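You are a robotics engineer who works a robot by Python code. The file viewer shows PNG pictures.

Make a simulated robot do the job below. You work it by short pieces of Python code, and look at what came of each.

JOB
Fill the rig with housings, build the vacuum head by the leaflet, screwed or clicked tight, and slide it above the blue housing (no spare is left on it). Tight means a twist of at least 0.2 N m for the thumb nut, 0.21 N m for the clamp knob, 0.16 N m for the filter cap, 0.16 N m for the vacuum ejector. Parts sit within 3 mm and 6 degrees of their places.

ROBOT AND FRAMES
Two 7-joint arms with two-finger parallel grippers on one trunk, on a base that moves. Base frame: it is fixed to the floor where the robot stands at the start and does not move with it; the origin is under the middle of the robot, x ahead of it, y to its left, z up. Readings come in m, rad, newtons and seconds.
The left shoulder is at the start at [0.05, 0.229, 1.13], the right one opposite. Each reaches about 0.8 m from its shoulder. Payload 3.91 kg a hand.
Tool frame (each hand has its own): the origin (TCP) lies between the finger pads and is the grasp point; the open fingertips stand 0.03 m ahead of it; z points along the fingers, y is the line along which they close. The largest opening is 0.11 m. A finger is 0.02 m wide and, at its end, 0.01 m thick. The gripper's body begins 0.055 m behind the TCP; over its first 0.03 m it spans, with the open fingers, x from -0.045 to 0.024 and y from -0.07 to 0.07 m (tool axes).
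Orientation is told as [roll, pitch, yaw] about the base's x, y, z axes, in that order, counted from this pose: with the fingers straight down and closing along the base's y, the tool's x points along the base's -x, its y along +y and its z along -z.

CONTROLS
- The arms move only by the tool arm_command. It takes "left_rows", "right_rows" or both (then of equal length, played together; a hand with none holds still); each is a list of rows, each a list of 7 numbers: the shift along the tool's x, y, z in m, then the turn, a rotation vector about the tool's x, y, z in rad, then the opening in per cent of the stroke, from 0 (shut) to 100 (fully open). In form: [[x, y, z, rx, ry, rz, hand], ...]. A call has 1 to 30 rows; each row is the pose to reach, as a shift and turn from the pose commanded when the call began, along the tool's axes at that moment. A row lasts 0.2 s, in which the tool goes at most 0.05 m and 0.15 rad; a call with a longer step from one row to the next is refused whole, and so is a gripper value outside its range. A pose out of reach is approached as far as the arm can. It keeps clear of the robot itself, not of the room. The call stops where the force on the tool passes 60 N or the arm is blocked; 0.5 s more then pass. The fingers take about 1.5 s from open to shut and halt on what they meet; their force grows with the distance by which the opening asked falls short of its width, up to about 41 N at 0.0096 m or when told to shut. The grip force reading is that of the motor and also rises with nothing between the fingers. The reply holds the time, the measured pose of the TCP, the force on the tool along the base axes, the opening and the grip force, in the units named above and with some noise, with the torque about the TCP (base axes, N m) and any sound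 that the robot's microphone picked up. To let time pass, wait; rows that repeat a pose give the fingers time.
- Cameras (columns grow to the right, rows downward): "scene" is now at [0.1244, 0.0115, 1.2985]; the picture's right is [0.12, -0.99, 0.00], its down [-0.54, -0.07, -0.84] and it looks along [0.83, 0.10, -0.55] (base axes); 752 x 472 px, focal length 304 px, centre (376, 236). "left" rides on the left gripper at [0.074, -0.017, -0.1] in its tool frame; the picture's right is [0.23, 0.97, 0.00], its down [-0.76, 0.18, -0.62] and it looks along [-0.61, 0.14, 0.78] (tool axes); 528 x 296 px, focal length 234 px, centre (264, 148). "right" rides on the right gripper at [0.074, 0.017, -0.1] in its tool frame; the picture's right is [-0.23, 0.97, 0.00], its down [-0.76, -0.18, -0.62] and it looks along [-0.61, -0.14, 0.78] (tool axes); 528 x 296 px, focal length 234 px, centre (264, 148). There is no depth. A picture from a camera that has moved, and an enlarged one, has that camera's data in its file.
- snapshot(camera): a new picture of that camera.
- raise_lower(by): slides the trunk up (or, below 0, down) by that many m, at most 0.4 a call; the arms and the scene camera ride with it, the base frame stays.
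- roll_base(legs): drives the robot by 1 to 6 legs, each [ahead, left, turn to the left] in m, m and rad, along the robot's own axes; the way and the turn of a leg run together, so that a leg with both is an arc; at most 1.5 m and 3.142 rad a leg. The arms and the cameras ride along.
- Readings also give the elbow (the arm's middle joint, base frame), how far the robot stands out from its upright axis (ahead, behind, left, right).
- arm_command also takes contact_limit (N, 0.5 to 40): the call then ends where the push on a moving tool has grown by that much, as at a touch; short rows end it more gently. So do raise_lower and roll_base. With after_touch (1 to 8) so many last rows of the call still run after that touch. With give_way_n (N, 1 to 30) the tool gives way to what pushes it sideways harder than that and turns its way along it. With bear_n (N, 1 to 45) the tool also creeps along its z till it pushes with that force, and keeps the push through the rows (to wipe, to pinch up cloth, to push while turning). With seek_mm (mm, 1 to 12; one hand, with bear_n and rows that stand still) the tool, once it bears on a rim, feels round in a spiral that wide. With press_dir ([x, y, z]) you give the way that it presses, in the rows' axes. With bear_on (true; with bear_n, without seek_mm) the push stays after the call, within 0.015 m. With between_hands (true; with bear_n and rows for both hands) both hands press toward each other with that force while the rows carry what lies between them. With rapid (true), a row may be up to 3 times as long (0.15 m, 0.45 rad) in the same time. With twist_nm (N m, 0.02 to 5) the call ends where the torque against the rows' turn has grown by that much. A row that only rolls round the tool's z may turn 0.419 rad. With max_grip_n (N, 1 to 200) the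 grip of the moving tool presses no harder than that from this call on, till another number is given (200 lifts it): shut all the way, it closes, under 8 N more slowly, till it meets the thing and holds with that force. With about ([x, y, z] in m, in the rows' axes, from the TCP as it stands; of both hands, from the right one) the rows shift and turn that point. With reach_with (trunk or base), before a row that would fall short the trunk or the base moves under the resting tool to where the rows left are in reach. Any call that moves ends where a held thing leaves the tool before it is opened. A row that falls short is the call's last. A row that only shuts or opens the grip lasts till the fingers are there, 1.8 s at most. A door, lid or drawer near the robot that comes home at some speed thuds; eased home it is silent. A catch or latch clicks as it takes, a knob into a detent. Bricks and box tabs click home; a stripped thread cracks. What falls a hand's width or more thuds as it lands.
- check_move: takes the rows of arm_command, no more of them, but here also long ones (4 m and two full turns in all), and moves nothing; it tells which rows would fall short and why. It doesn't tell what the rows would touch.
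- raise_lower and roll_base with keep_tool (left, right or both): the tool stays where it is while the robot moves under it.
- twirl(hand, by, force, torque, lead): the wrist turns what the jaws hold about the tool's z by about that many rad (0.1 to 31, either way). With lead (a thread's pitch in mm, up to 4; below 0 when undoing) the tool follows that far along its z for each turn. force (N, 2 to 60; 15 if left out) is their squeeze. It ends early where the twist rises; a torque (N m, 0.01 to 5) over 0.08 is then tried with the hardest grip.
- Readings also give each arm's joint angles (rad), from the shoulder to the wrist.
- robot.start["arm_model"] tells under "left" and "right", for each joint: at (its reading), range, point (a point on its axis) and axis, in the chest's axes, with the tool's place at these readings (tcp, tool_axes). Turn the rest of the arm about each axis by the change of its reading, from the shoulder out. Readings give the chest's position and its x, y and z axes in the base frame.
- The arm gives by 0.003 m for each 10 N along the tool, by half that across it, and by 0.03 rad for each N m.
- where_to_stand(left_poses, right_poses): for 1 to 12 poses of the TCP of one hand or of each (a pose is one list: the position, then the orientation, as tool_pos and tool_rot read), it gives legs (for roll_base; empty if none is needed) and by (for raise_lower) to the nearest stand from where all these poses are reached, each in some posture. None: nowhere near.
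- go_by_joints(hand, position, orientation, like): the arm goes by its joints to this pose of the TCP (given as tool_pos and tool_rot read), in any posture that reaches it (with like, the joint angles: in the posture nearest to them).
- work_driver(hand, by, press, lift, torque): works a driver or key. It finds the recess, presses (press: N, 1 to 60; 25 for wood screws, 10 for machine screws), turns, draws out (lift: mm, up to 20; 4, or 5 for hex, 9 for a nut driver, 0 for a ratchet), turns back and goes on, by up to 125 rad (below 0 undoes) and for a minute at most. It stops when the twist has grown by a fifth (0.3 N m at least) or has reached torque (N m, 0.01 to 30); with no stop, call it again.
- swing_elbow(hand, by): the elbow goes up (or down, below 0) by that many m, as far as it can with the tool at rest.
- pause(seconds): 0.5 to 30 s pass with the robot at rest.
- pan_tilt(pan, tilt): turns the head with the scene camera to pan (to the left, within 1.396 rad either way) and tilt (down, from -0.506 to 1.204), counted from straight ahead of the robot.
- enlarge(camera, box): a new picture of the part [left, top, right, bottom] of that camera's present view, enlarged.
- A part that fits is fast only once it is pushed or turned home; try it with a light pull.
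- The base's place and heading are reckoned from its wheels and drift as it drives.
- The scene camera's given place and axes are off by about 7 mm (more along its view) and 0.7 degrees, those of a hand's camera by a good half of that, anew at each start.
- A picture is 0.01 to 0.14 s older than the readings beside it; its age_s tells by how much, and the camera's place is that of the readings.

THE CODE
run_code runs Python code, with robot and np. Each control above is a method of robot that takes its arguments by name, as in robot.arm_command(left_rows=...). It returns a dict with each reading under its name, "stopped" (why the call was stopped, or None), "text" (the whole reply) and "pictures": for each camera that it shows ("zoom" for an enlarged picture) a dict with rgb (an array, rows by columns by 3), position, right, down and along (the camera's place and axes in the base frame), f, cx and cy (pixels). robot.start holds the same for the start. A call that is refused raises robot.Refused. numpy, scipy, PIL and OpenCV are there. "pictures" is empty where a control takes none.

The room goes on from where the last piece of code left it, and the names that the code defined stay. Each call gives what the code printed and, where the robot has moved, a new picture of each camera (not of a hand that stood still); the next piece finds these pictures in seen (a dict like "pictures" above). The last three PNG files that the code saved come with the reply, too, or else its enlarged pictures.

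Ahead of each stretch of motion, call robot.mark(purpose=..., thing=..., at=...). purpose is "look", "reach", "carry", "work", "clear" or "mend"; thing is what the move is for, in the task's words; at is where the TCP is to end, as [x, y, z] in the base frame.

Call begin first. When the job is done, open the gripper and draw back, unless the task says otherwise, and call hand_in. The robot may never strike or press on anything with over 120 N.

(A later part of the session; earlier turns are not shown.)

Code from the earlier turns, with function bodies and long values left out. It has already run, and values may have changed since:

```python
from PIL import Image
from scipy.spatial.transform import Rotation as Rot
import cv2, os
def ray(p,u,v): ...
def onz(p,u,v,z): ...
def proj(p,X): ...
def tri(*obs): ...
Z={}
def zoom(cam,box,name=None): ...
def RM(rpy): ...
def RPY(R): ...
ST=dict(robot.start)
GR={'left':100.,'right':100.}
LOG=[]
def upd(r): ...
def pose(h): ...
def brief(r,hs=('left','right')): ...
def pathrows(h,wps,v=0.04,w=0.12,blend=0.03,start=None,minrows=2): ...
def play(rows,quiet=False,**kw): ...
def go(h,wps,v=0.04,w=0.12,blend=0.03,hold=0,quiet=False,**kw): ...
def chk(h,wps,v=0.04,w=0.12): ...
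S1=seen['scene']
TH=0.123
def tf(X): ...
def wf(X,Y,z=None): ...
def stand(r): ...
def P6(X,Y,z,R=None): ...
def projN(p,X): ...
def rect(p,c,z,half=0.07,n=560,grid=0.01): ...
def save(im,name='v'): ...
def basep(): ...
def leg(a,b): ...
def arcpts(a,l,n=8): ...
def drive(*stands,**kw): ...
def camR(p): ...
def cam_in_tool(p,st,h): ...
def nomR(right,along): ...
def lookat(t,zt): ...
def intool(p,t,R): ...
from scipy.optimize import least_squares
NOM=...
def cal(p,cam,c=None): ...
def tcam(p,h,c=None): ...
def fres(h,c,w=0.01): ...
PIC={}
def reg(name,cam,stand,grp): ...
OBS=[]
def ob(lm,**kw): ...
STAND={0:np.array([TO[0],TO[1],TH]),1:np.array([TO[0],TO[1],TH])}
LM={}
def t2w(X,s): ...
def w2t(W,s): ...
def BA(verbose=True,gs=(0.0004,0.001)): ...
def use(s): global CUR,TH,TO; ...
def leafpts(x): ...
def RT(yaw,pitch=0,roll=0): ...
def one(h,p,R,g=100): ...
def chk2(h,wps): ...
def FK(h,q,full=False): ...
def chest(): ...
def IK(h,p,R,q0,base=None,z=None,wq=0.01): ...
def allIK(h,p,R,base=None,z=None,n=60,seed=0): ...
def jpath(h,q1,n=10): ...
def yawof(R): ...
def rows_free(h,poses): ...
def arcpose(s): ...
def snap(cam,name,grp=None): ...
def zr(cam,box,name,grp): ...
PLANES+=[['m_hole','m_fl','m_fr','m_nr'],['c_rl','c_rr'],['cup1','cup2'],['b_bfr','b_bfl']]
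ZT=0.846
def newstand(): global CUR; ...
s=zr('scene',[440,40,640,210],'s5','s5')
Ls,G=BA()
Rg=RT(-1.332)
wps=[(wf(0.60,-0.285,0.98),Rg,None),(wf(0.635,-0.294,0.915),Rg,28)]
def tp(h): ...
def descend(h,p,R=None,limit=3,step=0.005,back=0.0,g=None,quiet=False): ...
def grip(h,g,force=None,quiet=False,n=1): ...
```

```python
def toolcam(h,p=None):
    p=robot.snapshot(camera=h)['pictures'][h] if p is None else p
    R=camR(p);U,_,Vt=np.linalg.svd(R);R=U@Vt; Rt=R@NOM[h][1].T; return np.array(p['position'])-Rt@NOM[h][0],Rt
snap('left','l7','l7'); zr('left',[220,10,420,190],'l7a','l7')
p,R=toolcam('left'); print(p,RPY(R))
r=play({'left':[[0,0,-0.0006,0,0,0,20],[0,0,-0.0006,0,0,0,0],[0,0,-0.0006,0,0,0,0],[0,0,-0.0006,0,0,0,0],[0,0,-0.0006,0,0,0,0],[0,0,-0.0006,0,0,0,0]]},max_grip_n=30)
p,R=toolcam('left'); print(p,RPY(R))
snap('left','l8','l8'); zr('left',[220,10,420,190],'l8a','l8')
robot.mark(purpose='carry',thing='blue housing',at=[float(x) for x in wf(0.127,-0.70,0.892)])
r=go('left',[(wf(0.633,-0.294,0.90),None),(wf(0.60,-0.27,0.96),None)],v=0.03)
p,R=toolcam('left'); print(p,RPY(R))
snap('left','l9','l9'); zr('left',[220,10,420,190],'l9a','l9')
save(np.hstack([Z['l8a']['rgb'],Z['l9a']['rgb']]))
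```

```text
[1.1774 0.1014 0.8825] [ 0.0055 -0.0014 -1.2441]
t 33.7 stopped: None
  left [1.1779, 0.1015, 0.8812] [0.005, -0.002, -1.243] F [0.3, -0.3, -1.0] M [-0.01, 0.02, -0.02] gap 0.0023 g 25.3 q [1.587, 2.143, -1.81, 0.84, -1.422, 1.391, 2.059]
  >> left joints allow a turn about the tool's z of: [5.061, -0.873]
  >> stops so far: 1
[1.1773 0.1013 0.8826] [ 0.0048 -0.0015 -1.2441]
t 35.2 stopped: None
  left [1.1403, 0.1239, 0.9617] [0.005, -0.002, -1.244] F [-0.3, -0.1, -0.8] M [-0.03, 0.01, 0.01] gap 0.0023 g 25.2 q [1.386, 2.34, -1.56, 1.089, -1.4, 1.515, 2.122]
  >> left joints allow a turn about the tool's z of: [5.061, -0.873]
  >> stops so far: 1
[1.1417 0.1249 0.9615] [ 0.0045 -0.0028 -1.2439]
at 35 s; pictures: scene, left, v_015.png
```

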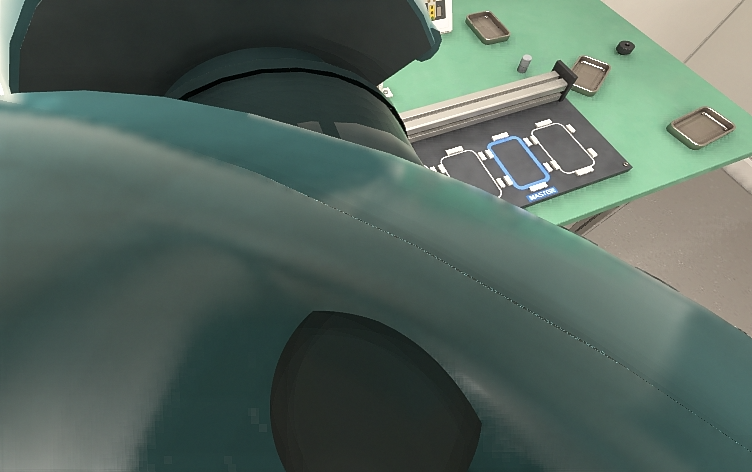

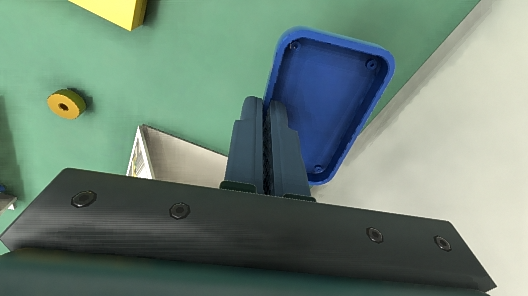

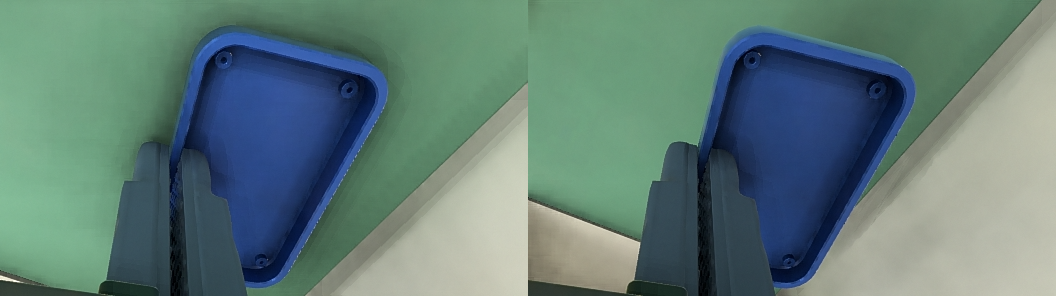

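```python
PAIRS={'left':[],'right':[]}
_cache={}
def pose(h):
    key=(h,len(LOG))
    if key not in _cache:
        p=robot.snapshot(camera=h)['pictures'][h]; _cache.clear() if len(_cache)>6 else None; _cache[key]=p
        if LOG[-1].get(h+'_tool_pos') is not None: PAIRS[h].append((np.array(LOG[-1][h+'_tool_pos']),RM(LOG[-1][h+'_tool_rot']),np.array(p['position']),camR(p)))
    return toolcam(h,_cache[key])
r=go('left',[(wf(0.585,-0.26,1.05),RT(-1.335))],v=0.04)
r=drive((-0.29,-0.35,-1.568)); pose('left'); pose('right')
b=(-0.15,-0.58,0.0); print(arcpts(basep(),leg(basep(),b)),tp('left'))
```

```text
t 36.4 stopped: None
  left [1.1232, 0.133, 1.05] [-0.004, 0.002, -1.242] F [0.2, -1.0, -1.3] M [-0.03, 0.04, 0.02] gap 0.0023 g 25.4 q [1.243, 2.407, -1.344, 1.101, -1.356, 1.684, 2.112]
  >> left joints allow a turn about the tool's z of: [5.061, -0.873]
  >> stops so far: 1
t 38.3 stopped: None
  left [0.9922, 0.1139, 1.0487] [-0.004, 0.0, -1.244] F [1.0, 0.5, -0.4] M [-0.02, -0.03, 0.01] gap 0.0023 g 25.2 q [1.243, 2.405, -1.346, 1.1, -1.356, 1.682, 2.112]
  right [-0.1639, -0.4364, 1.0914] [-0.001, 0.002, -1.36] F [0.0, 1.0, 0.4] M [-0.03, 0.0, -0.03] gap 0.1101 g 0.1 q [1.92, 1.457, -1.454, 1.775, -1.428, 2.019, -2.908]
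  >> stops so far: 1
base [-0.286  -0.3464 -1.5746] [0.407, 0.295, 0.802, 0.59]
[[-0.292  -0.3834 -1.3778]
 [-0.2907 -0.4208 -1.1809]
 [-0.2821 -0.4573 -0.9841]
 [-0.2665 -0.4914 -0.7873]
 [-0.2446 -0.5218 -0.5905]
 [-0.2171 -0.5473 -0.3936]
 [-0.1852 -0.567  -0.1968]
 [-0.15   -0.58    0.    ]] [ 0.4523 -0.2686  1.0498]
at 38 s; pictures: scene, right, left
```

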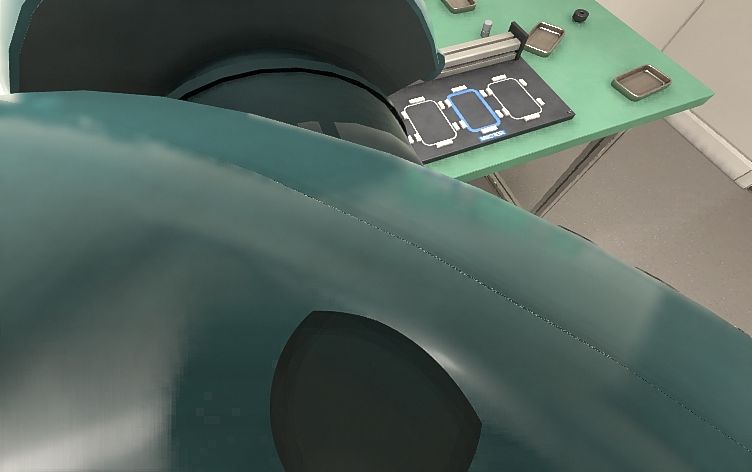

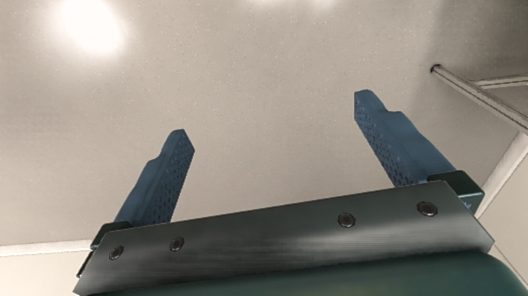

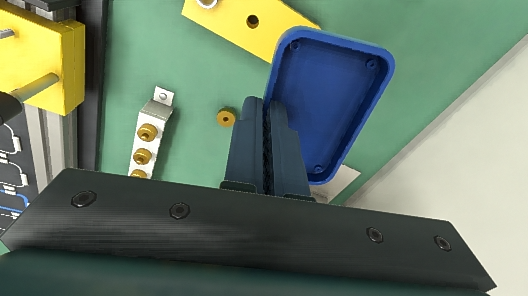

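```python
r=drive((-0.15,-0.58,0.0),keep_tool='left'); newstand()
r=upd(robot.pan_tilt(pan=0.0,tilt=0.95)); pose('left'); pose('right')
print(ST['trunk travel left (down, up)'],ST['chest position'])
```

```text
t 43.2 stopped: None
  left [0.9887, 0.1217, 1.0485] [-0.002, 0.004, -1.234] F [0.4, -0.1, -1.0] M [-0.02, -0.01, -0.02] gap 0.0023 g 25.5 q [0.901, 1.815, -0.766, 1.101, -1.503, 1.773, 2.169]
  right [0.1334, -0.7096, 1.0919] [-0.002, 0.003, -0.786] F [0.3, -0.1, -0.1] M [0.02, 0.02, 0.0] gap 0.1101 g 0.0 q [1.92, 1.457, -1.454, 1.777, -1.428, 2.018, -2.908]
  >> stops so far: 1
  >> cut short: leg 1
base [-0.2865 -0.4537 -0.9996] [0.407, 0.295, 0.787, 0.591]
[-0.349, 0.154] [0.2729, -0.1416, 1.1287]
at 45 s; pictures: scene, right, left
```

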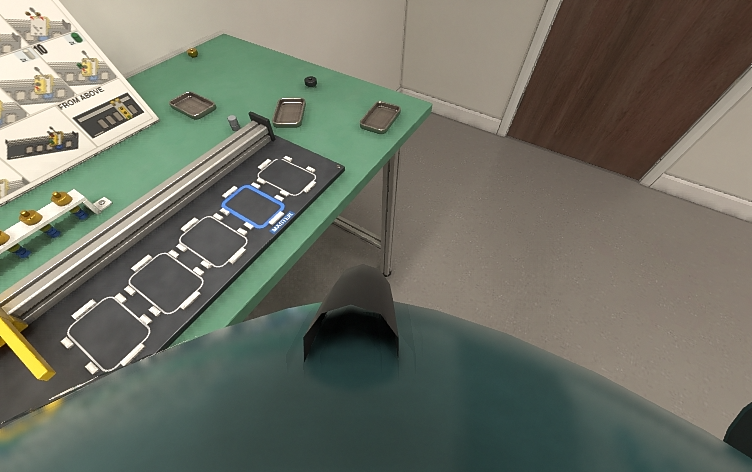

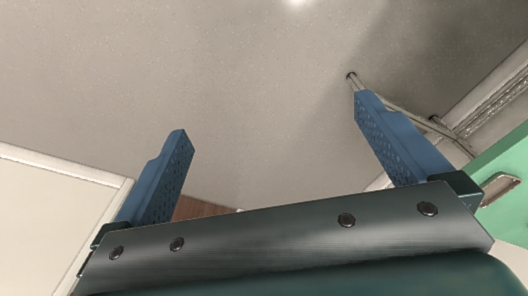

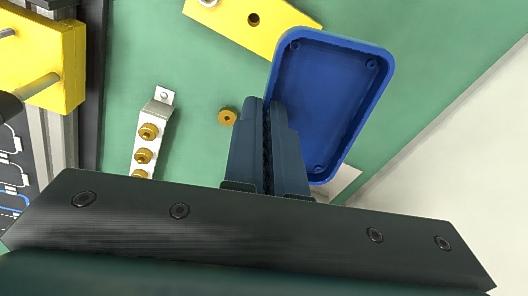

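```python
from scipy.ndimage import map_coordinates, gaussian_filter1d
def sample(p,W,img=None):
    uv=projN(p,W)-0.5; img=p['rgb'] if img is None else img
    ok=(uv[...,0]>1)&(uv[...,0]<img.shape[1]-2)&(uv[...,1]>1)&(uv[...,1]<img.shape[0]-2)
    out=np.stack([map_coordinates(img[...,c].astype(float),[uv[...,1],uv[...,0]],order=1,mode='nearest') for c in range(3)],-1)
    return out,ok
def rrect(w,l,r,ds=0.0015):
    """centre line of a rounded rectangle, long side along X: points and outward normals"""
    P=[];N=[]
    for sx,sy,a0 in [(1,1,0),(-1,1,np.pi/2),(-1,-1,np.pi),(1,-1,1.5*np.pi)]:
        for a in a0+np.linspace(0,np.pi/2,int(r*np.pi/2/ds)+2)[1:-1]:
            n=np.array([np.cos(a),np.sin(a)]);P.append(np.array([sx*(l/2-r),sy*(w/2-r)])+r*n);N.append(n)
    for s in(1,-1):
        for x in np.arange(-(l/2-r),l/2-r+1e-9,ds): P.append([x,s*w/2]);N.append([0,s])
        for y in np.arange(-(w/2-r),w/2-r+1e-9,ds): P.append([s*l/2,y]);N.append([s,0])
    return np.array(P,float),np.array(N,float)
NESTY=[-0.4715,-0.5565,-0.6415,-0.7265,-0.8115]; NESTX=0.126; ZR=0.8575
def fitnest(name,k,add=True,rng=0.006,show=False):
    cam,st,g=PIC[name]; p=cal(Z[name],cam); blue=(k==3)
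    w,l,r=(0.0565,0.0925,0.009) if blue else (0.0605,0.0965,0.011)
    P,N=rrect(w,l,r); c=np.array([NESTX,NESTY[k]]); A=np.zeros(6)
    J=np.stack([N[:,0],N[:,1],N[:,0]*P[:,0],N[:,0]*P[:,1],N[:,1]*P[:,0],N[:,1]*P[:,1]],1)
    warp=lambda P,A: c+P+A[:2]+P@A[2:].reshape(2,2).T
    for it,R in enumerate([rng,rng/2,0.0012,0.001]):
        hw=0.0031 if blue else 0.001; t=np.arange(-R-hw-0.002,R+hw+0.002,0.0001); Q=warp(P,A)[:,None,:]+N[:,None,:]*t[None,:,None]
        rgb,ok=sample(p,t2w(np.concatenate([Q,np.full(Q.shape[:2]+(1,),ZR)],-1),STAND[st]))
        I=(rgb[...,2]-rgb[...,0]) if blue else rgb.mean(-1)
        I=gaussian_filter1d(I,2,axis=1); m=int(hw/0.0001); o=m+9
        G=np.gradient(I,axis=1); sc=np.roll(G,m,1)-np.roll(G,-m,1); ctr=np.minimum(I-np.roll(I,o,1),I-np.roll(I,-o,1)); asym=np.abs(np.roll(I,o,1)-np.roll(I,-o,1))
        sc[:,np.abs(t)>R]=-1e9; j=sc.argmax(1); ii=np.arange(len(P))
        good=ok.all(1)&(ctr[ii,j]>25)&(asym[ii,j]<0.45*ctr[ii,j]+(30 if blue else 0))&(np.abs(t[j])<R-1e-4)
        if good.sum()<25: return None
        d=t[j][good]; Jg=J[good]
        s=least_squares(lambda a:np.r_[(Jg@a-d)/0.0002,(A+a)[2:]/0.03],np.zeros(6),loss='cauchy',x_scale=[1e-3]*2+[1e-2]*4); A=A+s.x
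    cov=np.linalg.inv(s.jac.T@s.jac)
    out=[]
    for nm,(sx,sy) in dict(fl=(1,1),nl=(-1,1),nr=(-1,-1),fr=(1,-1)).items():
        q=np.array([sx*0.04,sy*0.025]); X=warp(q,A); Jq=np.array([[1,0,q[0],q[1],0,0],[0,1,0,0,q[0],q[1]]]); sd=np.sqrt(np.diag(Jq@cov@Jq.T)).max()
        W=t2w(np.r_[X,ZR],STAND[st]); u,v=projN(p,W); sc=p['f']/np.linalg.norm(W-p['position'])
        if add and sd<0.00025 and 0<u<p['rgb'].shape[1] and 0<v<p['rgb'].shape[0]:
            lm='n%d%s'%(k+1,nm); OBS[:]=[o for o in OBS if not(o[0]==lm and o[1]==name)]; OBS.append((lm,name,u,v,max(0.3,np.hypot(2*sd,0.00012)*sc)))
            if lm not in PLANES[-1]: PLANES[-1].append(lm)
            if lm not in LM: LM[lm]=np.r_[c+q,ZR]
    print(name,'nest',k+1,'n',good.sum(),'centre',c+A[:2],'lin',A[2:],'rms %.2f'%(np.median(np.abs(s.fun))*0.2))
    return A
PLANES.append([]); NPL=PLANES[-1]
snap('scene','S6','s6'); zr('scene',[180,130,360,270],'s6a','s6'); zr('scene',[50,220,260,385],'s6b','s6'); snap('left','l10','l10')
save(np.hstack([rect(cal(Z['s6a'],'scene'),(0.13,-0.76),ZR,0.12),rect(cal(Z['s6b'],'scene'),(0.13,-0.55),ZR,0.13)]))
for n,ks in [('s1R',[3,4]),('s2',[3,4]),('l2',[4]),('l3z',[3,4]),('s5',[3,4])]:
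    for k in ks: fitnest(n,k)
```

```text
s1R nest 4 n 163 centre [ 0.1269 -0.7269] lin [ 0.0118 -0.0011  0.0014  0.0099] rms 0.10
s1R nest 5 n 143 centre [ 0.1268 -0.8121] lin [ 0.0119 -0.0003  0.003   0.01  ] rms 0.10
s2 nest 4 n 169 centre [ 0.1268 -0.7276] lin [-0.0056 -0.0022  0.0046  0.0114] rms 0.10
s2 nest 5 n 147 centre [ 0.126 -0.813] lin [ 0.0153 -0.0033  0.0061  0.0124] rms 0.04
l2 nest 5 n 135 centre [ 0.1269 -0.8115] lin [ 0.019  -0.001   0.0027  0.0133] rms 0.09
l3z nest 4 n 188 centre [ 0.1257 -0.725 ] lin [ 0.0201 -0.0011  0.0006  0.0096] rms 0.10
l3z nest 5 n 59 centre [ 0.126 -0.81 ] lin [ 0.0157 -0.0069  0.0004 -0.0006] rms 0.02
s5 nest 4 n 188 centre [ 0.1271 -0.727 ] lin [ 0.0152 -0.0032  0.0047  0.0126] rms 0.10
s5 nest 5 n 145 centre [ 0.1271 -0.8125] lin [ 0.0177 -0.0033  0.0057  0.0133] rms 0.09
at 45 s; pictures: v_016.png
```

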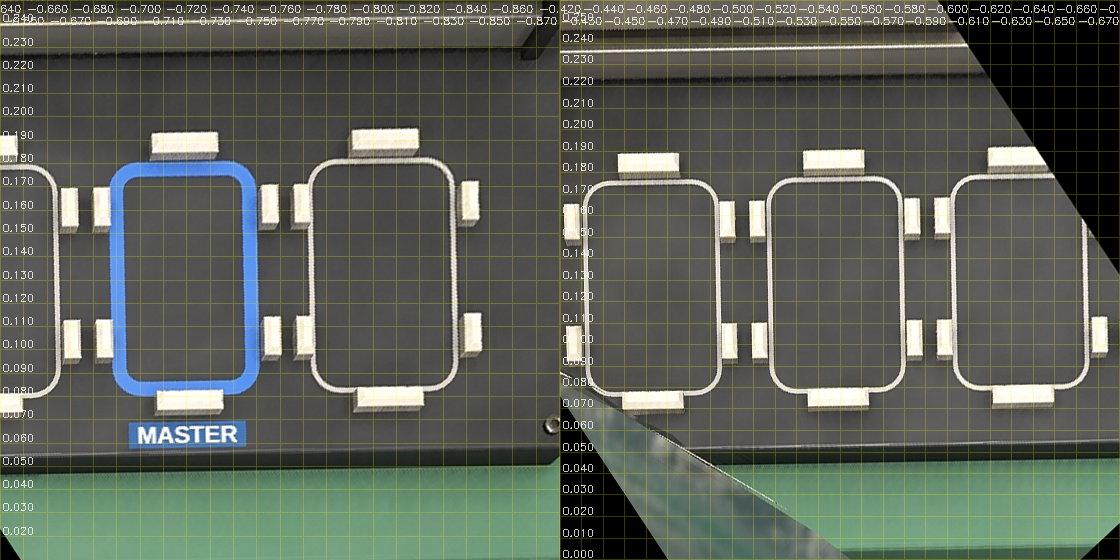

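```python
def shift_stand(s,pairs):
    """pairs: (table point as it appears now, its true table place)"""
    W=np.array([t2w(np.r_[a,0],STAND[s])[:2] for a,b in pairs]); T=np.array([b for a,b in pairs],float)
    r=least_squares(lambda x:np.r_[(t2w(np.c_[T,np.zeros(len(T))],x)[:,:2]-W).ravel(),1e-3*(x[2]-STAND[s][2])],STAND[s]); STAND[s]=r.x; use(CUR)
shift_stand(CUR,[((0.131,-0.805),(0.126,-0.8115)),((0.1245,-0.464),(0.126,-0.4715))])
for n,ks in [('s6a',[2,3,4]),('s6b',[0,1,2])]:
    for k in ks: fitnest(n,k)
zr('left',[120,0,300,190],'l10a','l10')
ob('nut1',l10=(228.5,118,0.7)); ob('m_hole',l10=(254,20,0.7)); ob('rackscr',l10=(164,96.5,0.7))
Ls,G=BA(gs=(0.0002,0.0005)); use(CUR)
for k in range(5): print(k+1,np.mean([LM['n%d%s'%(k+1,c)] for c in ['fl','nl','nr','fr'] if 'n%d%s'%(k+1,c) in LM],0))
print(LM['n4fl']-LM['n4nr'],LM['n5fl']-LM['n5nr'],basep())
def rectT(p,h,c,z,half=0.06,n=560,grid=0.01):
    """view of the plane z in the tool frame; picture up = tool +x, picture right = tool +y"""
    q=tcam(p,h); t=np.linspace(half,-half,n); XX,YY=np.meshgrid(c[0]+t,c[1]-t,indexing='ij')
    uv=projN(q,np.stack([XX,YY,np.full_like(XX,z)],-1)).astype(np.float32)-0.5
    im=cv2.remap(np.ascontiguousarray(p['rgb']),uv[...,0],uv[...,1],cv2.INTER_CUBIC); ov=im.copy()
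    for g in np.arange(np.ceil((c[0]-half)/grid),np.floor((c[0]+half)/grid)+1)*grid:
        y=int(round((c[0]+half-g)/(2*half)*(n-1))); cv2.line(ov,(0,y),(n,y),(255,255,0),1); cv2.putText(im,'%.0f'%(g*1000),(2,y-2),0,0.35,(255,255,255),1)
    for g in np.arange(np.ceil((c[1]-half)/grid),np.floor((c[1]+half)/grid)+1)*grid:
        x=int(round((g-c[1]+half)/(2*half)*(n-1))); cv2.line(ov,(x,0),(x,n),(255,255,0),1); cv2.putText(im,'%.0f'%(g*1000),(x-8,12),0,0.35,(255,255,255),1)
    return cv2.addWeighted(im,0.78,ov,0.22,0)
zr('left',[240,15,410,195],'l10b','l10')
save(np.hstack([rectT(Z['l10b'],'left',(0,0.028),0.022),rectT(Z['l10b'],'left',(0,0.028),0.028)]))
```

```text
s6a nest 3 n 150 centre [ 0.1274 -0.6406] lin [0.0159 0.0015 0.0001 0.0116] rms 0.01
s6a nest 4 n 188 centre [ 0.1273 -0.726 ] lin [0.0161 0.0017 0.0003 0.0099] rms 0.10
s6a nest 5 n 148 centre [ 0.1271 -0.8112] lin [0.0148 0.0023 0.0009 0.0101] rms 0.02
s6b nest 1 n 154 centre [ 0.1278 -0.4697] lin [ 0.0167  0.002  -0.0011  0.0132] rms 0.03
s6b nest 2 n 131 centre [ 0.1276 -0.5552] lin [ 0.0164  0.0019 -0.0002  0.0121] rms 0.09
s6b nest 3 n 125 centre [ 0.1275 -0.6406] lin [ 0.0161  0.0008 -0.0002  0.0118] rms 0.01
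  outlier m_nr s1M [-1.8515 -3.0221]
  outlier n4nl s2 [2.2177 4.0387]
  outlier n4nr s2 [2.6636 4.4732]
cost 66.49214705180208 w 0.009625981064583625
scene [ 0.0043  0.0055  0.0101 -0.0057 -0.0058 -0.0105] +- [0.0009 0.001  0.0007 0.0015 0.0012 0.0009]
left [0.0004 0.0002 0.0048 0.0037 0.0019 0.0128] +- [0.0003 0.0003 0.0003 0.0016 0.0015 0.0009]
right [-0.0022 -0.0056 -0.0041  0.0037 -0.0019  0.0062] +- [0.001  0.0009 0.0003 0.006  0.0057 0.0022]
stand 0 [0.4962 0.3492 0.1464] [0.0016 0.0007 0.0022]
stand 1 [0.5161 0.3386 0.096 ] [0.002  0.0008 0.0022]
stand 2 [0.5166 0.338  0.0948] [0.002  0.001  0.0022]
stand 3 [0.508  0.3421 0.1115] [0.0021 0.001  0.0025]
1 [ 0.1263 -0.4707  0.859 ]
2 [ 0.1263 -0.5558  0.859 ]
3 [ 0.1263 -0.641   0.859 ]
4 [ 0.1264 -0.7261  0.8591]
5 [ 0.1263 -0.8113  0.859 ]
[ 0.081   0.0503 -0.0002] [ 0.0811  0.0506 -0.    ] [-0.2855 -0.4537 -1.0175]
at 45 s; pictures: v_017.png
```

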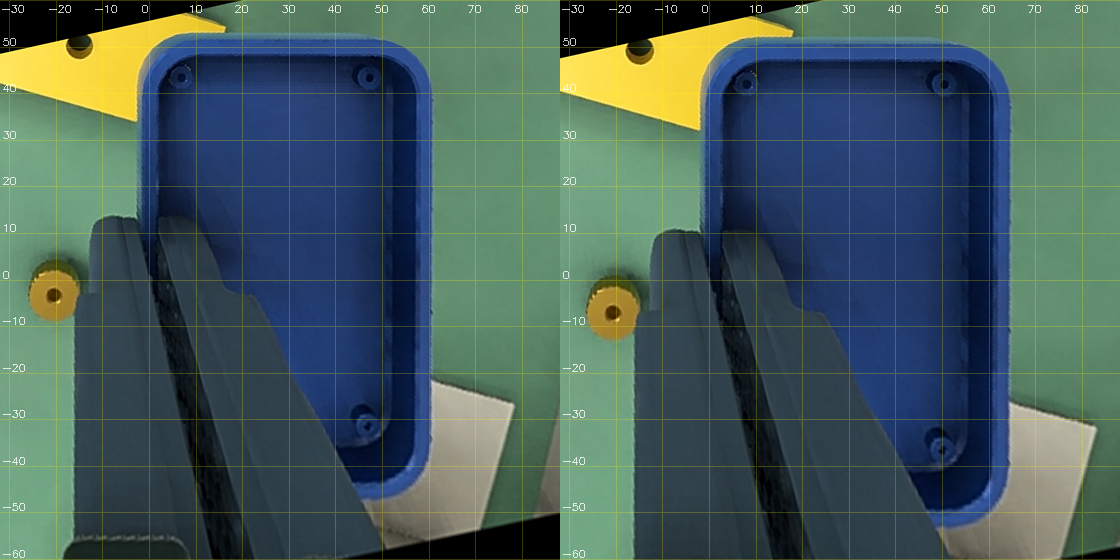

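```python
ZR=0.859; ZT=0.849; NESTX=0.1263; NESTY=[-0.4707,-0.5558,-0.641,-0.7261,-0.8113]
OBS[:]=[o for o in OBS if not(o[1]=='s2' and o[0].startswith('n4')) and not (o[0]=='m_nr' and o[1]=='s1M')]
def tcp_for(Xt,R,off):
    """TCP place (world) that puts the tool-frame point off at table point Xt"""
    return t2w(np.array(Xt,float),STAND[CUR])-R@np.array(off,float)
Rp=RT(np.pi); offB=[0.002,0.0295,0.0335]
ph=tcp_for([NESTX,NESTY[3],ZR+0.02],Rp,offB); print(w2t(ph,STAND[CUR]))
wps=[(wf(0.33,-0.56,1.04),RT(4.05)),(ph+[0,0,0.05],Rp),(ph,Rp)]
print(chk2('left',wps+[(ph-[0,0,0.02],Rp)]))
r=go('left',wps,v=0.04,w=0.13)
print(tp('left'),RPY(pose('left')[1])-[0,0,TH])
snap('left','l11','l11'); zr('left',[0,0,260,170],'l11a','l11'); zr('left',[220,0,480,190],'l11b','l11'); zr('scene',[180,130,360,270],'s7a','s7')
save(np.hstack([Z['l11a']['rgb'],Z['l11b']['rgb']])); save(Z['s7a']['rgb'])
```

```text
[ 0.1243 -0.6966  0.9125]
every row is in reach
t 49.0 stopped: None
  left [0.7095, -0.3376, 0.9108] [-0.003, 0.0, -3.029] F [0.1, -0.1, -1.0] M [-0.02, 0.03, -0.01] gap 0.0023 g 25.5 q [1.187, 0.902, -1.19, 1.955, -1.763, 1.726, 2.009]
  >> left joints allow a turn about the tool's z of: [4.887, -1.047]
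  >> stops so far: 1
[ 0.1244 -0.6978  0.9121] [-0.0032  0.0001 -3.1411]
at 49 s; pictures: scene, left, v_018.png, v_019.png
```

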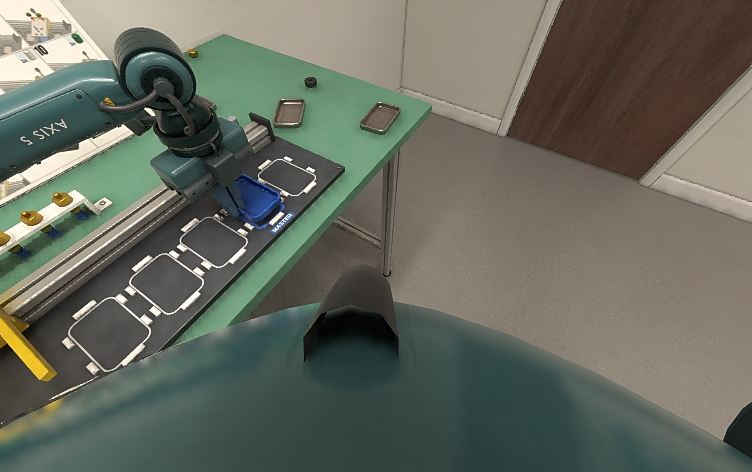

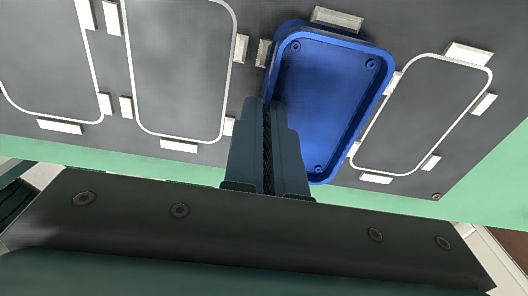

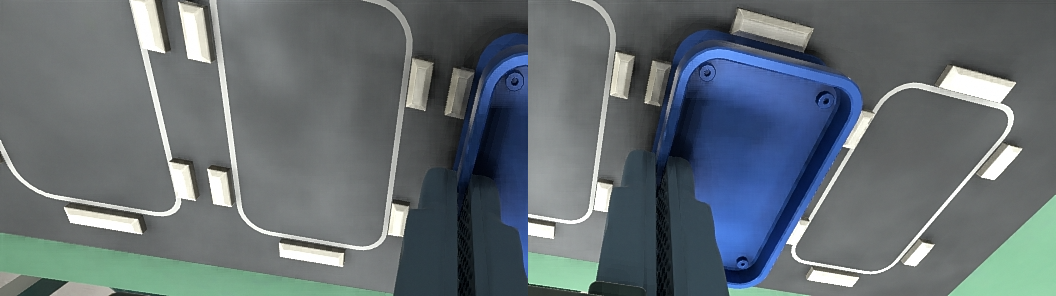

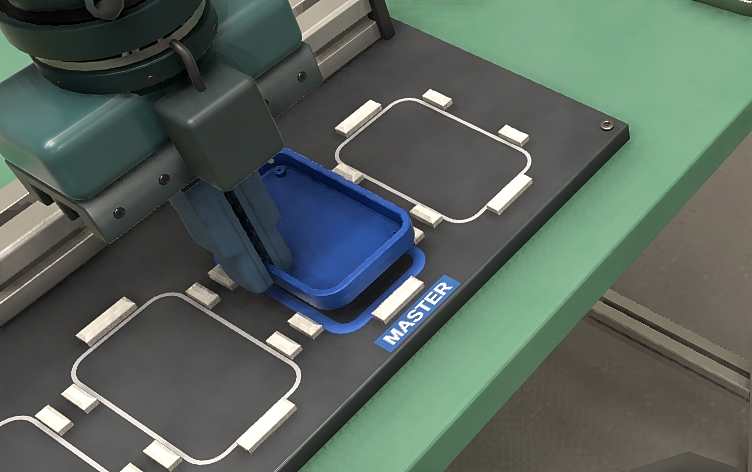

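```python
zr('left',[330,30,528,210],'l11c','l11')
for n,ks in [('l11a',[1,2]),('l11c',[4]),('s7a',[2,4])]:
    for k in ks: fitnest(n,k)
Ls,G=BA(gs=(0.0002,0.0005)); use(CUR)
def nests():
    C=np.array([np.mean([LM['n%d%s'%(k+1,c)] for c in ['fl','nl','nr','fr']],0) for k in range(5)]); return C
print(nests())
def nomfit():
    for h in PAIRS:
        if not PAIRS[h]: continue
        t=np.array([R.T@(c-p) for p,R,c,C in PAIRS[h]]); r=np.array([Rot.from_matrix(NOM[h][1].T@R.T@C).as_rotvec() for p,R,c,C in PAIRS[h]])
        print(h,len(t),t.mean(0),t.std(0),r.mean(0),r.std(0))
nomfit()
p,R=pose('left'); print('nest 4 in tool',R.T@(t2w(nests()[3],STAND[CUR])-p))
save(np.hstack([rectT(Z['l11b'],'left',(0,0.028),0.022),rectT(Z['l11b'],'left',(0,0.028),0.05)]))
```

```text
l11a nest 2 n 73 centre [ 0.1266 -0.5567] lin [ 0.0584 -0.0016 -0.0008  0.0137] rms 0.08
l11a nest 3 n 108 centre [ 0.1248 -0.6424] lin [0.0203 0.0012 0.0006 0.0172] rms 0.03
l11c nest 5 n 155 centre [ 0.1248 -0.8141] lin [ 0.023   0.0013 -0.002   0.0179] rms 0.10
s7a nest 3 n 125 centre [ 0.1262 -0.6408] lin [0.014  0.     0.0004 0.0084] rms 0.02
s7a nest 5 n 146 centre [ 0.1262 -0.811 ] lin [ 0.0132 -0.0009  0.0014  0.0078] rms 0.09
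cost 49.61235140202814 w 0.009637913195954612
scene [ 0.005   0.0042  0.0102 -0.0055 -0.0061 -0.0101] +- [0.0008 0.0008 0.0005 0.0013 0.0011 0.0007]
left [ 0.0002 -0.0001  0.0046  0.0012  0.0034  0.0126] +- [0.0002 0.0002 0.0003 0.0013 0.0011 0.0008]
right [-0.0022 -0.0056 -0.0041  0.0035 -0.0019  0.0062] +- [0.001  0.0009 0.0003 0.006  0.0057 0.0022]
stand 0 [0.4967 0.3491 0.1464] [0.0016 0.0007 0.0021]
stand 1 [0.5146 0.3381 0.098 ] [0.002  0.0008 0.0022]
stand 2 [0.5164 0.3378 0.0958] [0.0019 0.0009 0.0022]
stand 3 [0.5071 0.3409 0.1122] [0.002  0.0009 0.0023]
[[ 0.1264 -0.4713  0.8605]
 [ 0.1264 -0.5563  0.8605]
 [ 0.1263 -0.6413  0.8605]
 [ 0.1263 -0.7263  0.8605]
 [ 0.1261 -0.8113  0.8605]]
left 4 [ 0.0739 -0.0169 -0.1005] [0.001  0.0009 0.0008] [ 0.0002 -0.0006  0.0002] [0.001  0.0012 0.0006]
right 2 [ 0.0728  0.0176 -0.1005] [0.0014 0.0005 0.0009] [0.0011 0.     0.0007] [0.0001 0.0002 0.0011]
nest 4 in tool [0.0015 0.0297 0.0516]
at 49 s; pictures: v_020.png
```

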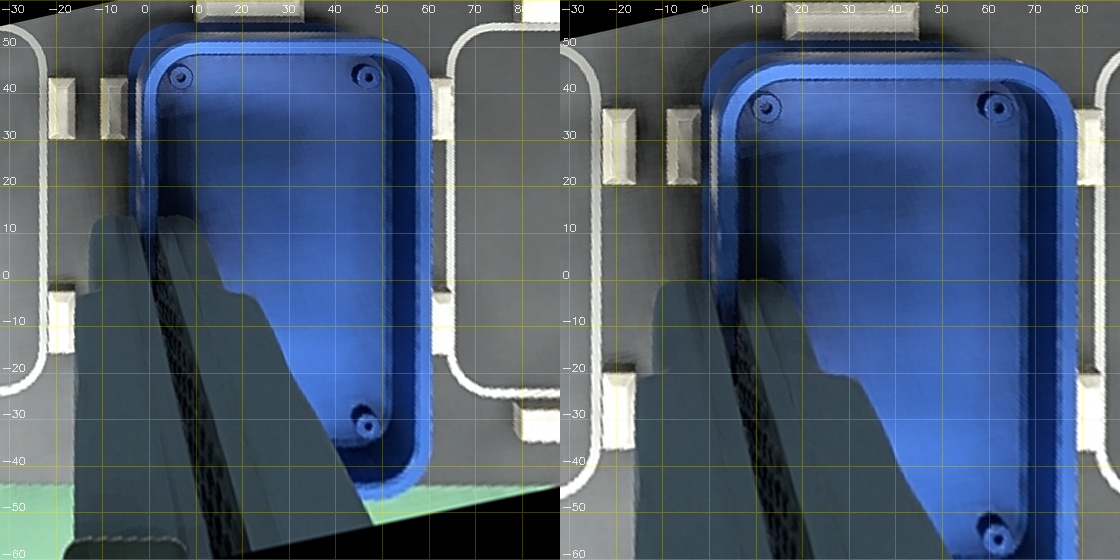

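```python
def setrig():
    global ZR,NESTX,NESTY
    C=nests(); ZR=float(C[:,2].mean()); NESTX=float(C[:,0].mean()); NESTY=[float(y) for y in C[:,1]]
setrig(); ZT=0.85
r=descend('left',tcp_for([NESTX,NESTY[3],ZR-0.005],RT(np.pi),[0.002,0.0295,0.0325]),RT(np.pi),limit=3,step=0.003)
print(tp('left'),RPY(pose('left')[1])-[0,0,TH])
zr('scene',[205,165,305,235],'s8a','s8'); zr('left',[220,0,480,190],'l12b','l12')
```

```text
t 51.3 stopped: stopped in row 9 (left hand): the force on the tool changed by as much as was asked; the commanded pose now lies on the row's line, as far along as the tool got
  left [0.71, -0.3373, 0.8936] [0.003, 0.004, -3.029] F [0.3, -0.2, 0.0] M [0.01, 0.04, 0.02] gap 0.0023 g 25.4 q [1.154, 0.906, -1.208, 1.953, -1.801, 1.688, 2.004]
  >> left joints allow a turn about the tool's z of: [4.887, -1.047]
  >> stops so far: 1
  >> stopped in row 9 (left hand): the force on the tool changed by as much as was asked; the commanded pose now lies on the row's line, as far along as the tool got
[ 0.1254 -0.6963  0.8938] [ 0.0021  0.0052 -3.1412]
at 51 s; pictures: scene, left, 285_zoom.png, 286_zoom.png
```

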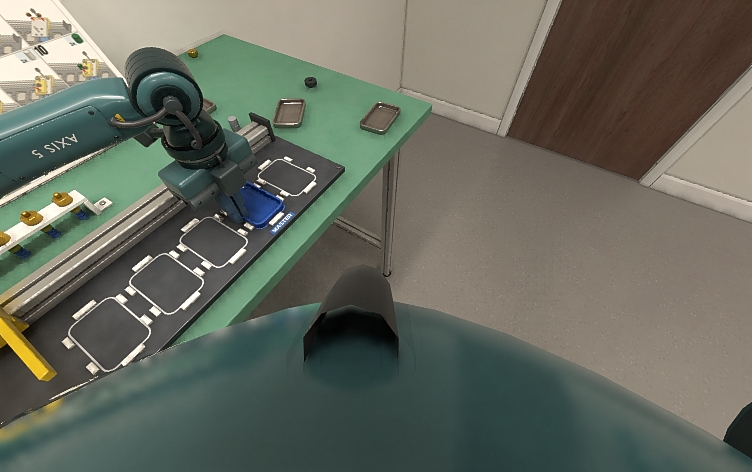

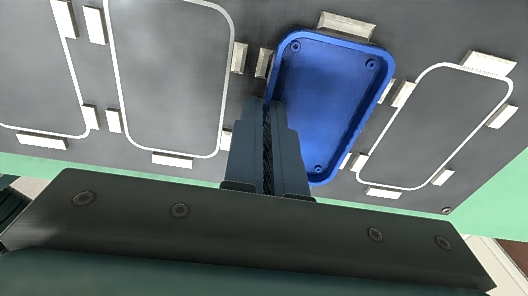

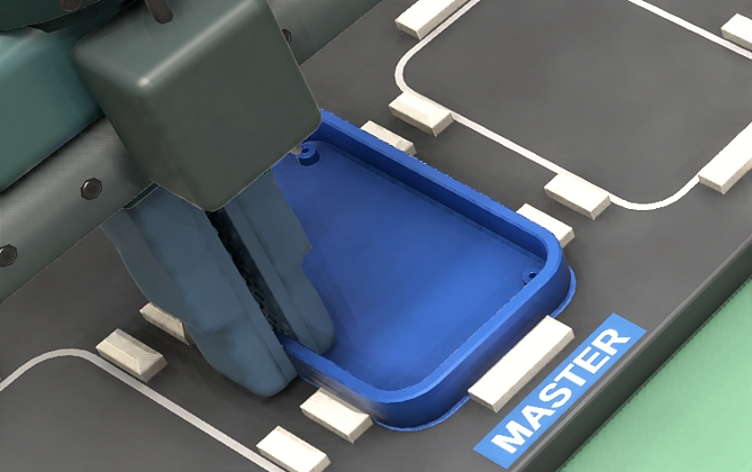

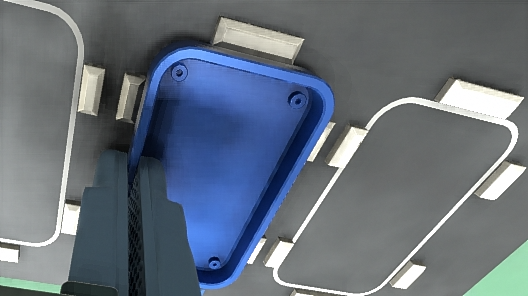

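```python
robot.mark(purpose='clear',thing='blue housing',at=[float(x) for x in wf(0.125,-0.696,0.93)])
r=play({'left':[[0,0,0,0,0,0,12],[0,0,0,0,0,0,12],[0,0,-0.01,0,0,0,12],[0,0,-0.035,0,0,0,12]]})
use(0); g1=tf(onz(cal(S1,'scene'),169,240,ZT+0.0115)); use(3); print(g1)
Rg=RT(4.21)
wps=[(wf(0.20,-0.67,1.0),RT(3.2),30),(wf(0.36,-0.50,1.05),RT(3.5),60),(wf(0.40,-0.27,1.05),RT(3.9),80),(wf(g1[0]+0.01,g1[1]-0.02,0.99),Rg,82),(wf(g1[0],g1[1],0.93),Rg,82)]
t=chk2('left',wps+[(wf(g1[0],g1[1],0.88),Rg)]); print(t)
if t.startswith('every'):
    robot.mark(purpose='reach',thing='grey housing',at=[float(x) for x in wf(g1[0],g1[1],0.882)])
    r=go('left',wps,v=0.044,w=0.13,blend=0.05)
    snap('left','l13','l13'); zr('left',[150,0,420,190],'l13a','l13')
    save(rect(cal(Z['l13a'],'left'),g1,ZT+0.0115,0.07))
    zr('scene',[205,165,305,235],'s9a','s9'); save(Z['s9a']['rgb'])
```

```text
t 52.7 stopped: None
  left [0.7099, -0.3368, 0.931] [0.003, 0.004, -3.029] F [-0.5, 0.0, -0.9] M [-0.01, -0.02, -0.01] gap 0.0138 g 0.0 q [1.213, 0.904, -1.166, 1.965, -1.733, 1.761, 2.019]
  >> left joints allow a turn about the tool's z of: [4.887, -1.047]
  >> stops so far: 1
[ 0.3507 -0.0806]
every row is in reach
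t 57.6 stopped: None
  left [0.8651, 0.3006, 0.9259] [-0.003, -0.005, -1.96] F [0.2, -0.1, -0.4] M [-0.02, 0.0, 0.01] gap 0.0904 g 0.0 q [1.504, 2.26, -1.621, 1.279, -1.497, 1.492, 1.101]
  >> left joints allow a turn about the tool's z of: [4.014, -1.92]
  >> stops so far: 1
at 58 s; pictures: scene, left, v_021.png, v_022.png
```

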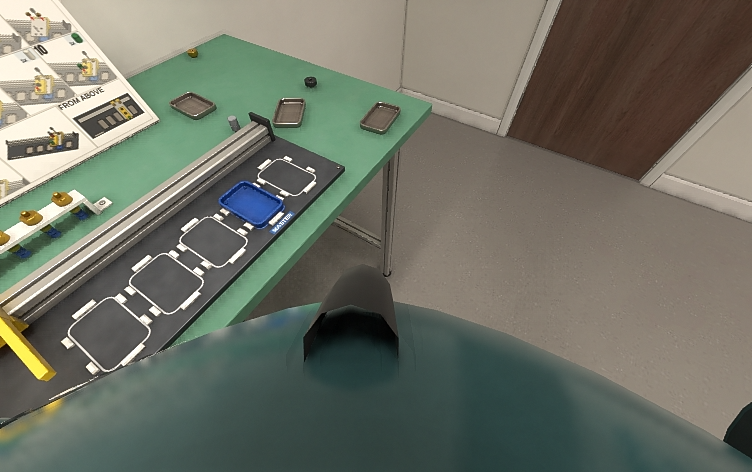

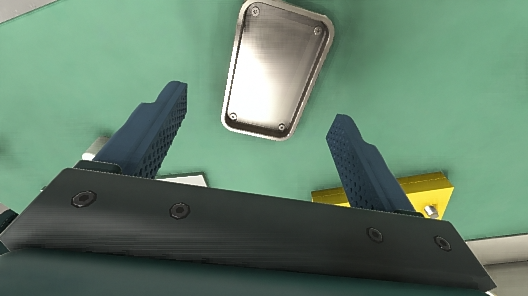

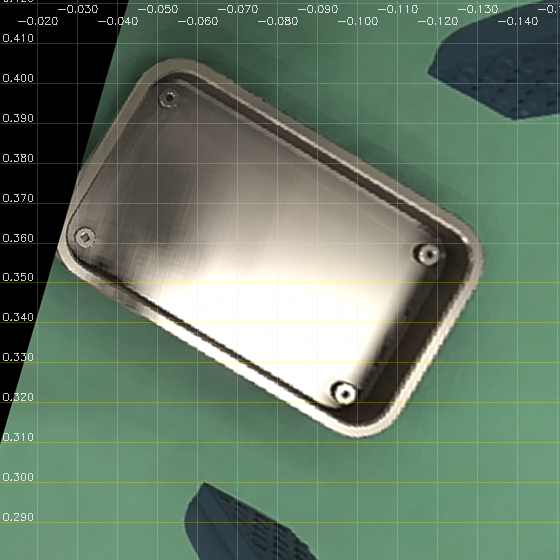

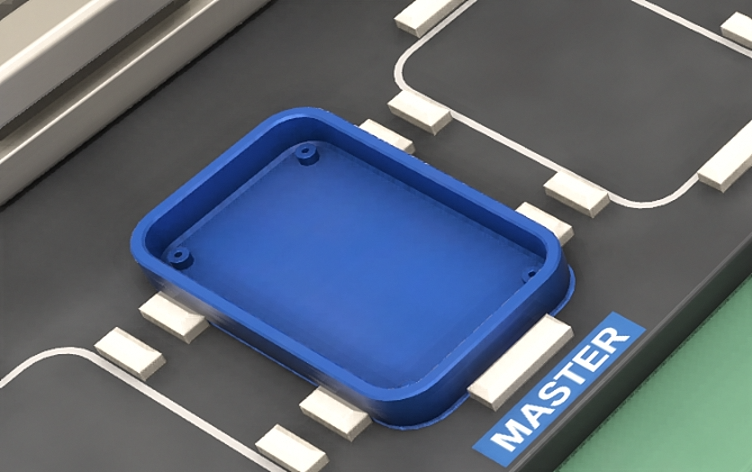

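```python
def close(h,force=20,n=2,quiet=False):
    return play({h:[[0,0,0,0,0,0,0.]]*n},quiet,max_grip_n=force)
r=go('left',[(wf(0.3585,-0.0775,0.90),RT(4.167),75),(wf(0.3585,-0.0775,0.8825),RT(4.167),70)],v=0.015,blend=0.005,contact_limit=6)
print(tp('left'))
r=close('left',20)
pg=pose('left'); print(tp('left'),RPY(pg[1])-[0,0,TH])
robot.mark(purpose='carry',thing='grey housing',at=[float(x) for x in wf(NESTX,NESTY[4],0.893)])
offG=np.array([0,0,pg[0][2]-ZT]); Rp=RT(np.pi); ph=tcp_for([NESTX,NESTY[4],ZR+0.022],Rp,offG)
zr('left',[170,15,390,195],'l14a','l14')
save(rectT(Z['l14a'],'left',(0,0),offG[2]-0.0115))
```

```text
t 60.1 stopped: None
  left [0.8742, 0.3046, 0.8817] [-0.002, -0.001, -2.008] F [-0.6, 0.0, 0.4] M [-0.04, 0.02, 0.02] gap 0.077 g 0.1 q [1.562, 2.218, -1.77, 1.218, -1.494, 1.382, 1.033]
  >> left joints allow a turn about the tool's z of: [4.014, -1.92]
  >> stops so far: 1
[ 0.3608 -0.0786  0.8826]
t 61.5 stopped: None
  left [0.8743, 0.3046, 0.8817] [0.0, -0.001, -2.008] F [-0.9, -0.2, 1.9] M [0.0, -0.03, 0.0] gap 0.0622 g 17.7 q [1.562, 2.218, -1.77, 1.218, -1.494, 1.382, 1.033]
  >> left joints allow a turn about the tool's z of: [4.014, -1.92]
  >> stops so far: 1
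[ 0.3609 -0.0785  0.8826] [-0.0003  0.0006 -2.1191]
at 62 s; pictures: scene, left, v_023.png
```

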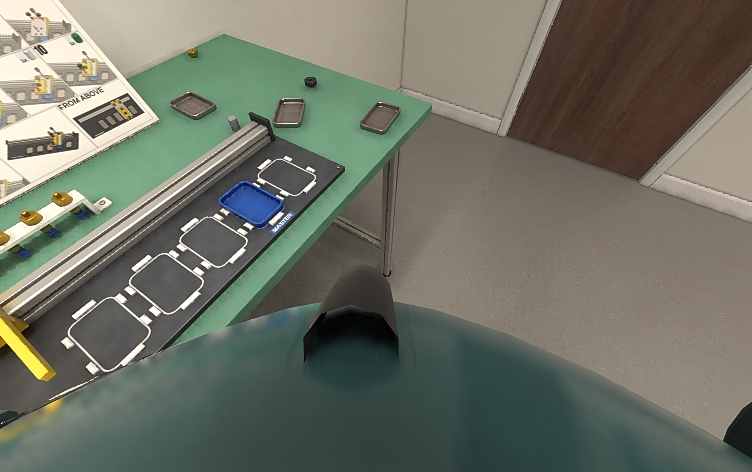

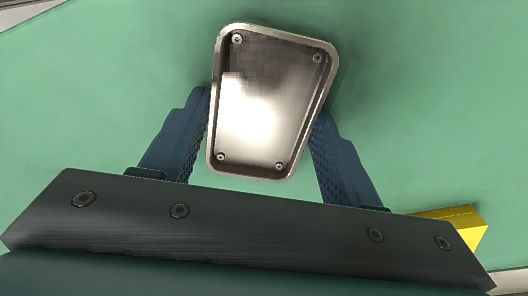

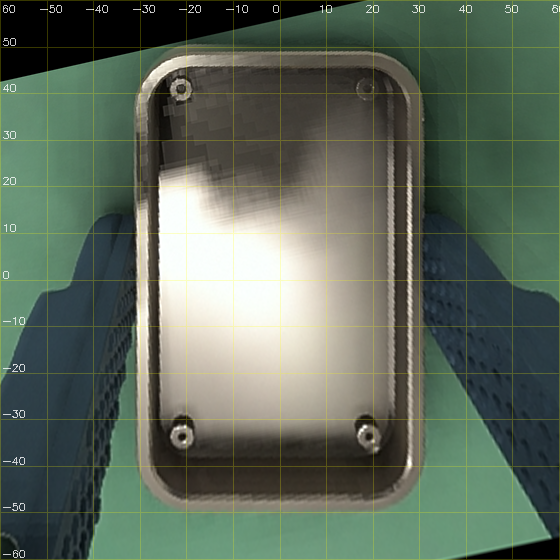

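```python
CMD={}
_play0=play
def play(rows,quiet=False,**kw):
    for h in rows:
        if h not in CMD: CMD[h]=pose(h)
    r=_play0(rows,quiet,**kw)
    for h in rows:
        p,R=pose(h)
        if r['stopped'] or 'bear_n' in kw or 'give_way_n' in kw or 'about' in kw or 'short' in r['text']: CMD[h]=(p,R)
        else:
            c,Q=CMD[h]; row=rows[h][-1]; CMD[h]=(c+Q@np.array(row[:3]),Q@Rot.from_rotvec(row[3:6]).as_matrix())
        c,Q=CMD[h]
        if not quiet: print('   at',w2t(p,STAND[CUR]),'rpy',np.round(rpyT(R),4),'| minus commanded mm',np.round(1000*Rot.from_euler('z',-TH).apply(p-c),1),'mrad',np.round(1000*Rot.from_euler('z',-TH).apply(Rot.from_matrix(R@Q.T).as_rotvec()),1))
    return r
def rpyT(R):
    """tilt of the tool about table X, Y and its yaw in table axes"""
    Rt=Rot.from_euler('z',-TH).as_matrix()@R; z=Rt[:,2]; return np.array([z[1],-z[0],np.arctan2(-Rt[0,1],Rt[1,1])])
def brief(r,hs=('left','right')):
    print('t',r.get('t'),'stopped:',(r['stopped'] or '')[:110])
    for h in hs:
        if h+'_tool_pos' in r: print(' ',h,'F',r[h+'_ft_force'],'M',r[h+'_moment'],'gap',r[h+'_finger_gap'],'g',r[h+'_grasp_force'],'q',r[h+'_joint angles'])
    known=('t:','left_','right_','trunk travel','robot x','stands out','chest ','head pan','stops so far','stopped in','left joints allow','right joints allow')
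    for ln in r['text'].split('\n'):
        if not ln.startswith(known): print('  >>',ln)
offG=np.array([-0.0003,0,offG[2]]); ph=tcp_for([NESTX,NESTY[4],ZR+0.022],Rp,offG)
wps=[(wf(0.36,-0.085,0.96),RT(4.15)),(wf(0.40,-0.27,1.05),RT(3.9)),(wf(0.36,-0.52,1.05),RT(3.5)),(ph+[0.01,0.01,0.07],Rp),(ph,Rp)]
t=chk2('left',wps); print(t)
if t.startswith('every'):
    r=go('left',wps,v=0.044,w=0.13,blend=0.04)
    zr('left',[170,15,390,195],'l15a','l15'); zr('scene',[235,135,345,215],'s10a','s10')
    p,R=pose('left'); n=R.T@(t2w(nests()[4],STAND[CUR])-p); print('nest in tool',n)
    save(np.hstack([rectT(Z['l15a'],'left',(0,0),offG[2]-0.0115),rectT(Z['l15a'],'left',(0,0),n[2],0.07)]))
```

```text
every row is in reach
t 66.8 stopped: 
  left F [-0.2, -0.4, -0.4] M [0.01, -0.01, -0.01] gap 0.0621 g 17.5 q [1.391, 0.583, -1.377, 1.491, -1.731, 1.655, 1.909]
   at [ 0.1262 -0.8107  0.916 ] rpy [ 0.0024 -0.005  -3.1376] | minus commanded mm [-0.4  0.6  0.9] mrad [ 2.4 -5.   3.9]
nest in tool [-0.0004  0.0008  0.0555]
at 67 s; pictures: scene, left, v_024.png
```

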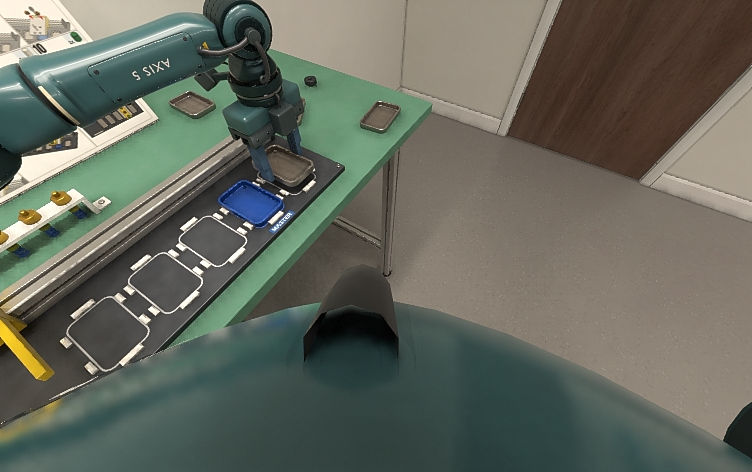

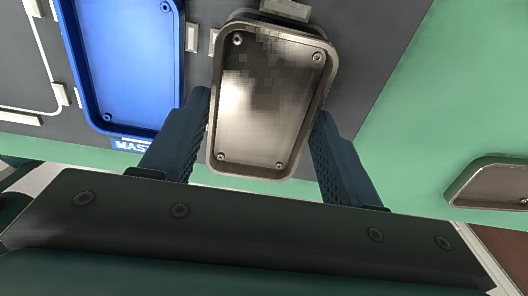

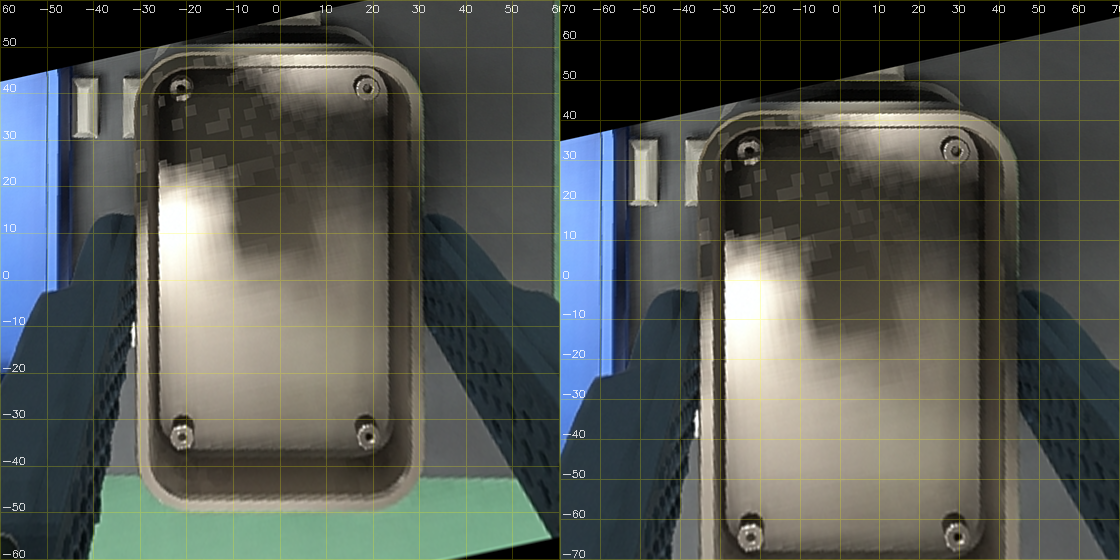

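```python
r=descend('left',tcp_for([NESTX,NESTY[4],ZR-0.004],RT(np.pi),offG),RT(np.pi),limit=3,step=0.003)
print(ZR+offG[2]); zr('scene',[245,145,335,205],'s11a','s11')
```

```text
t 69.0 stopped: stopped in row 9 (left hand): the force on the tool changed by as much as was asked; the commanded pose now li
  left F [1.0, 1.3, 0.0] M [0.04, -0.04, 0.01] gap 0.0621 g 17.6 q [1.358, 0.581, -1.389, 1.475, -1.752, 1.613, 1.888]
   at [ 0.1271 -0.8119  0.8949] rpy [-0.0029  0.0026  3.1405] | minus commanded mm [0. 0. 0.] mrad [0. 0. 0.]
0.8931151808702766
at 69 s; pictures: scene, left, 311_zoom.png
```

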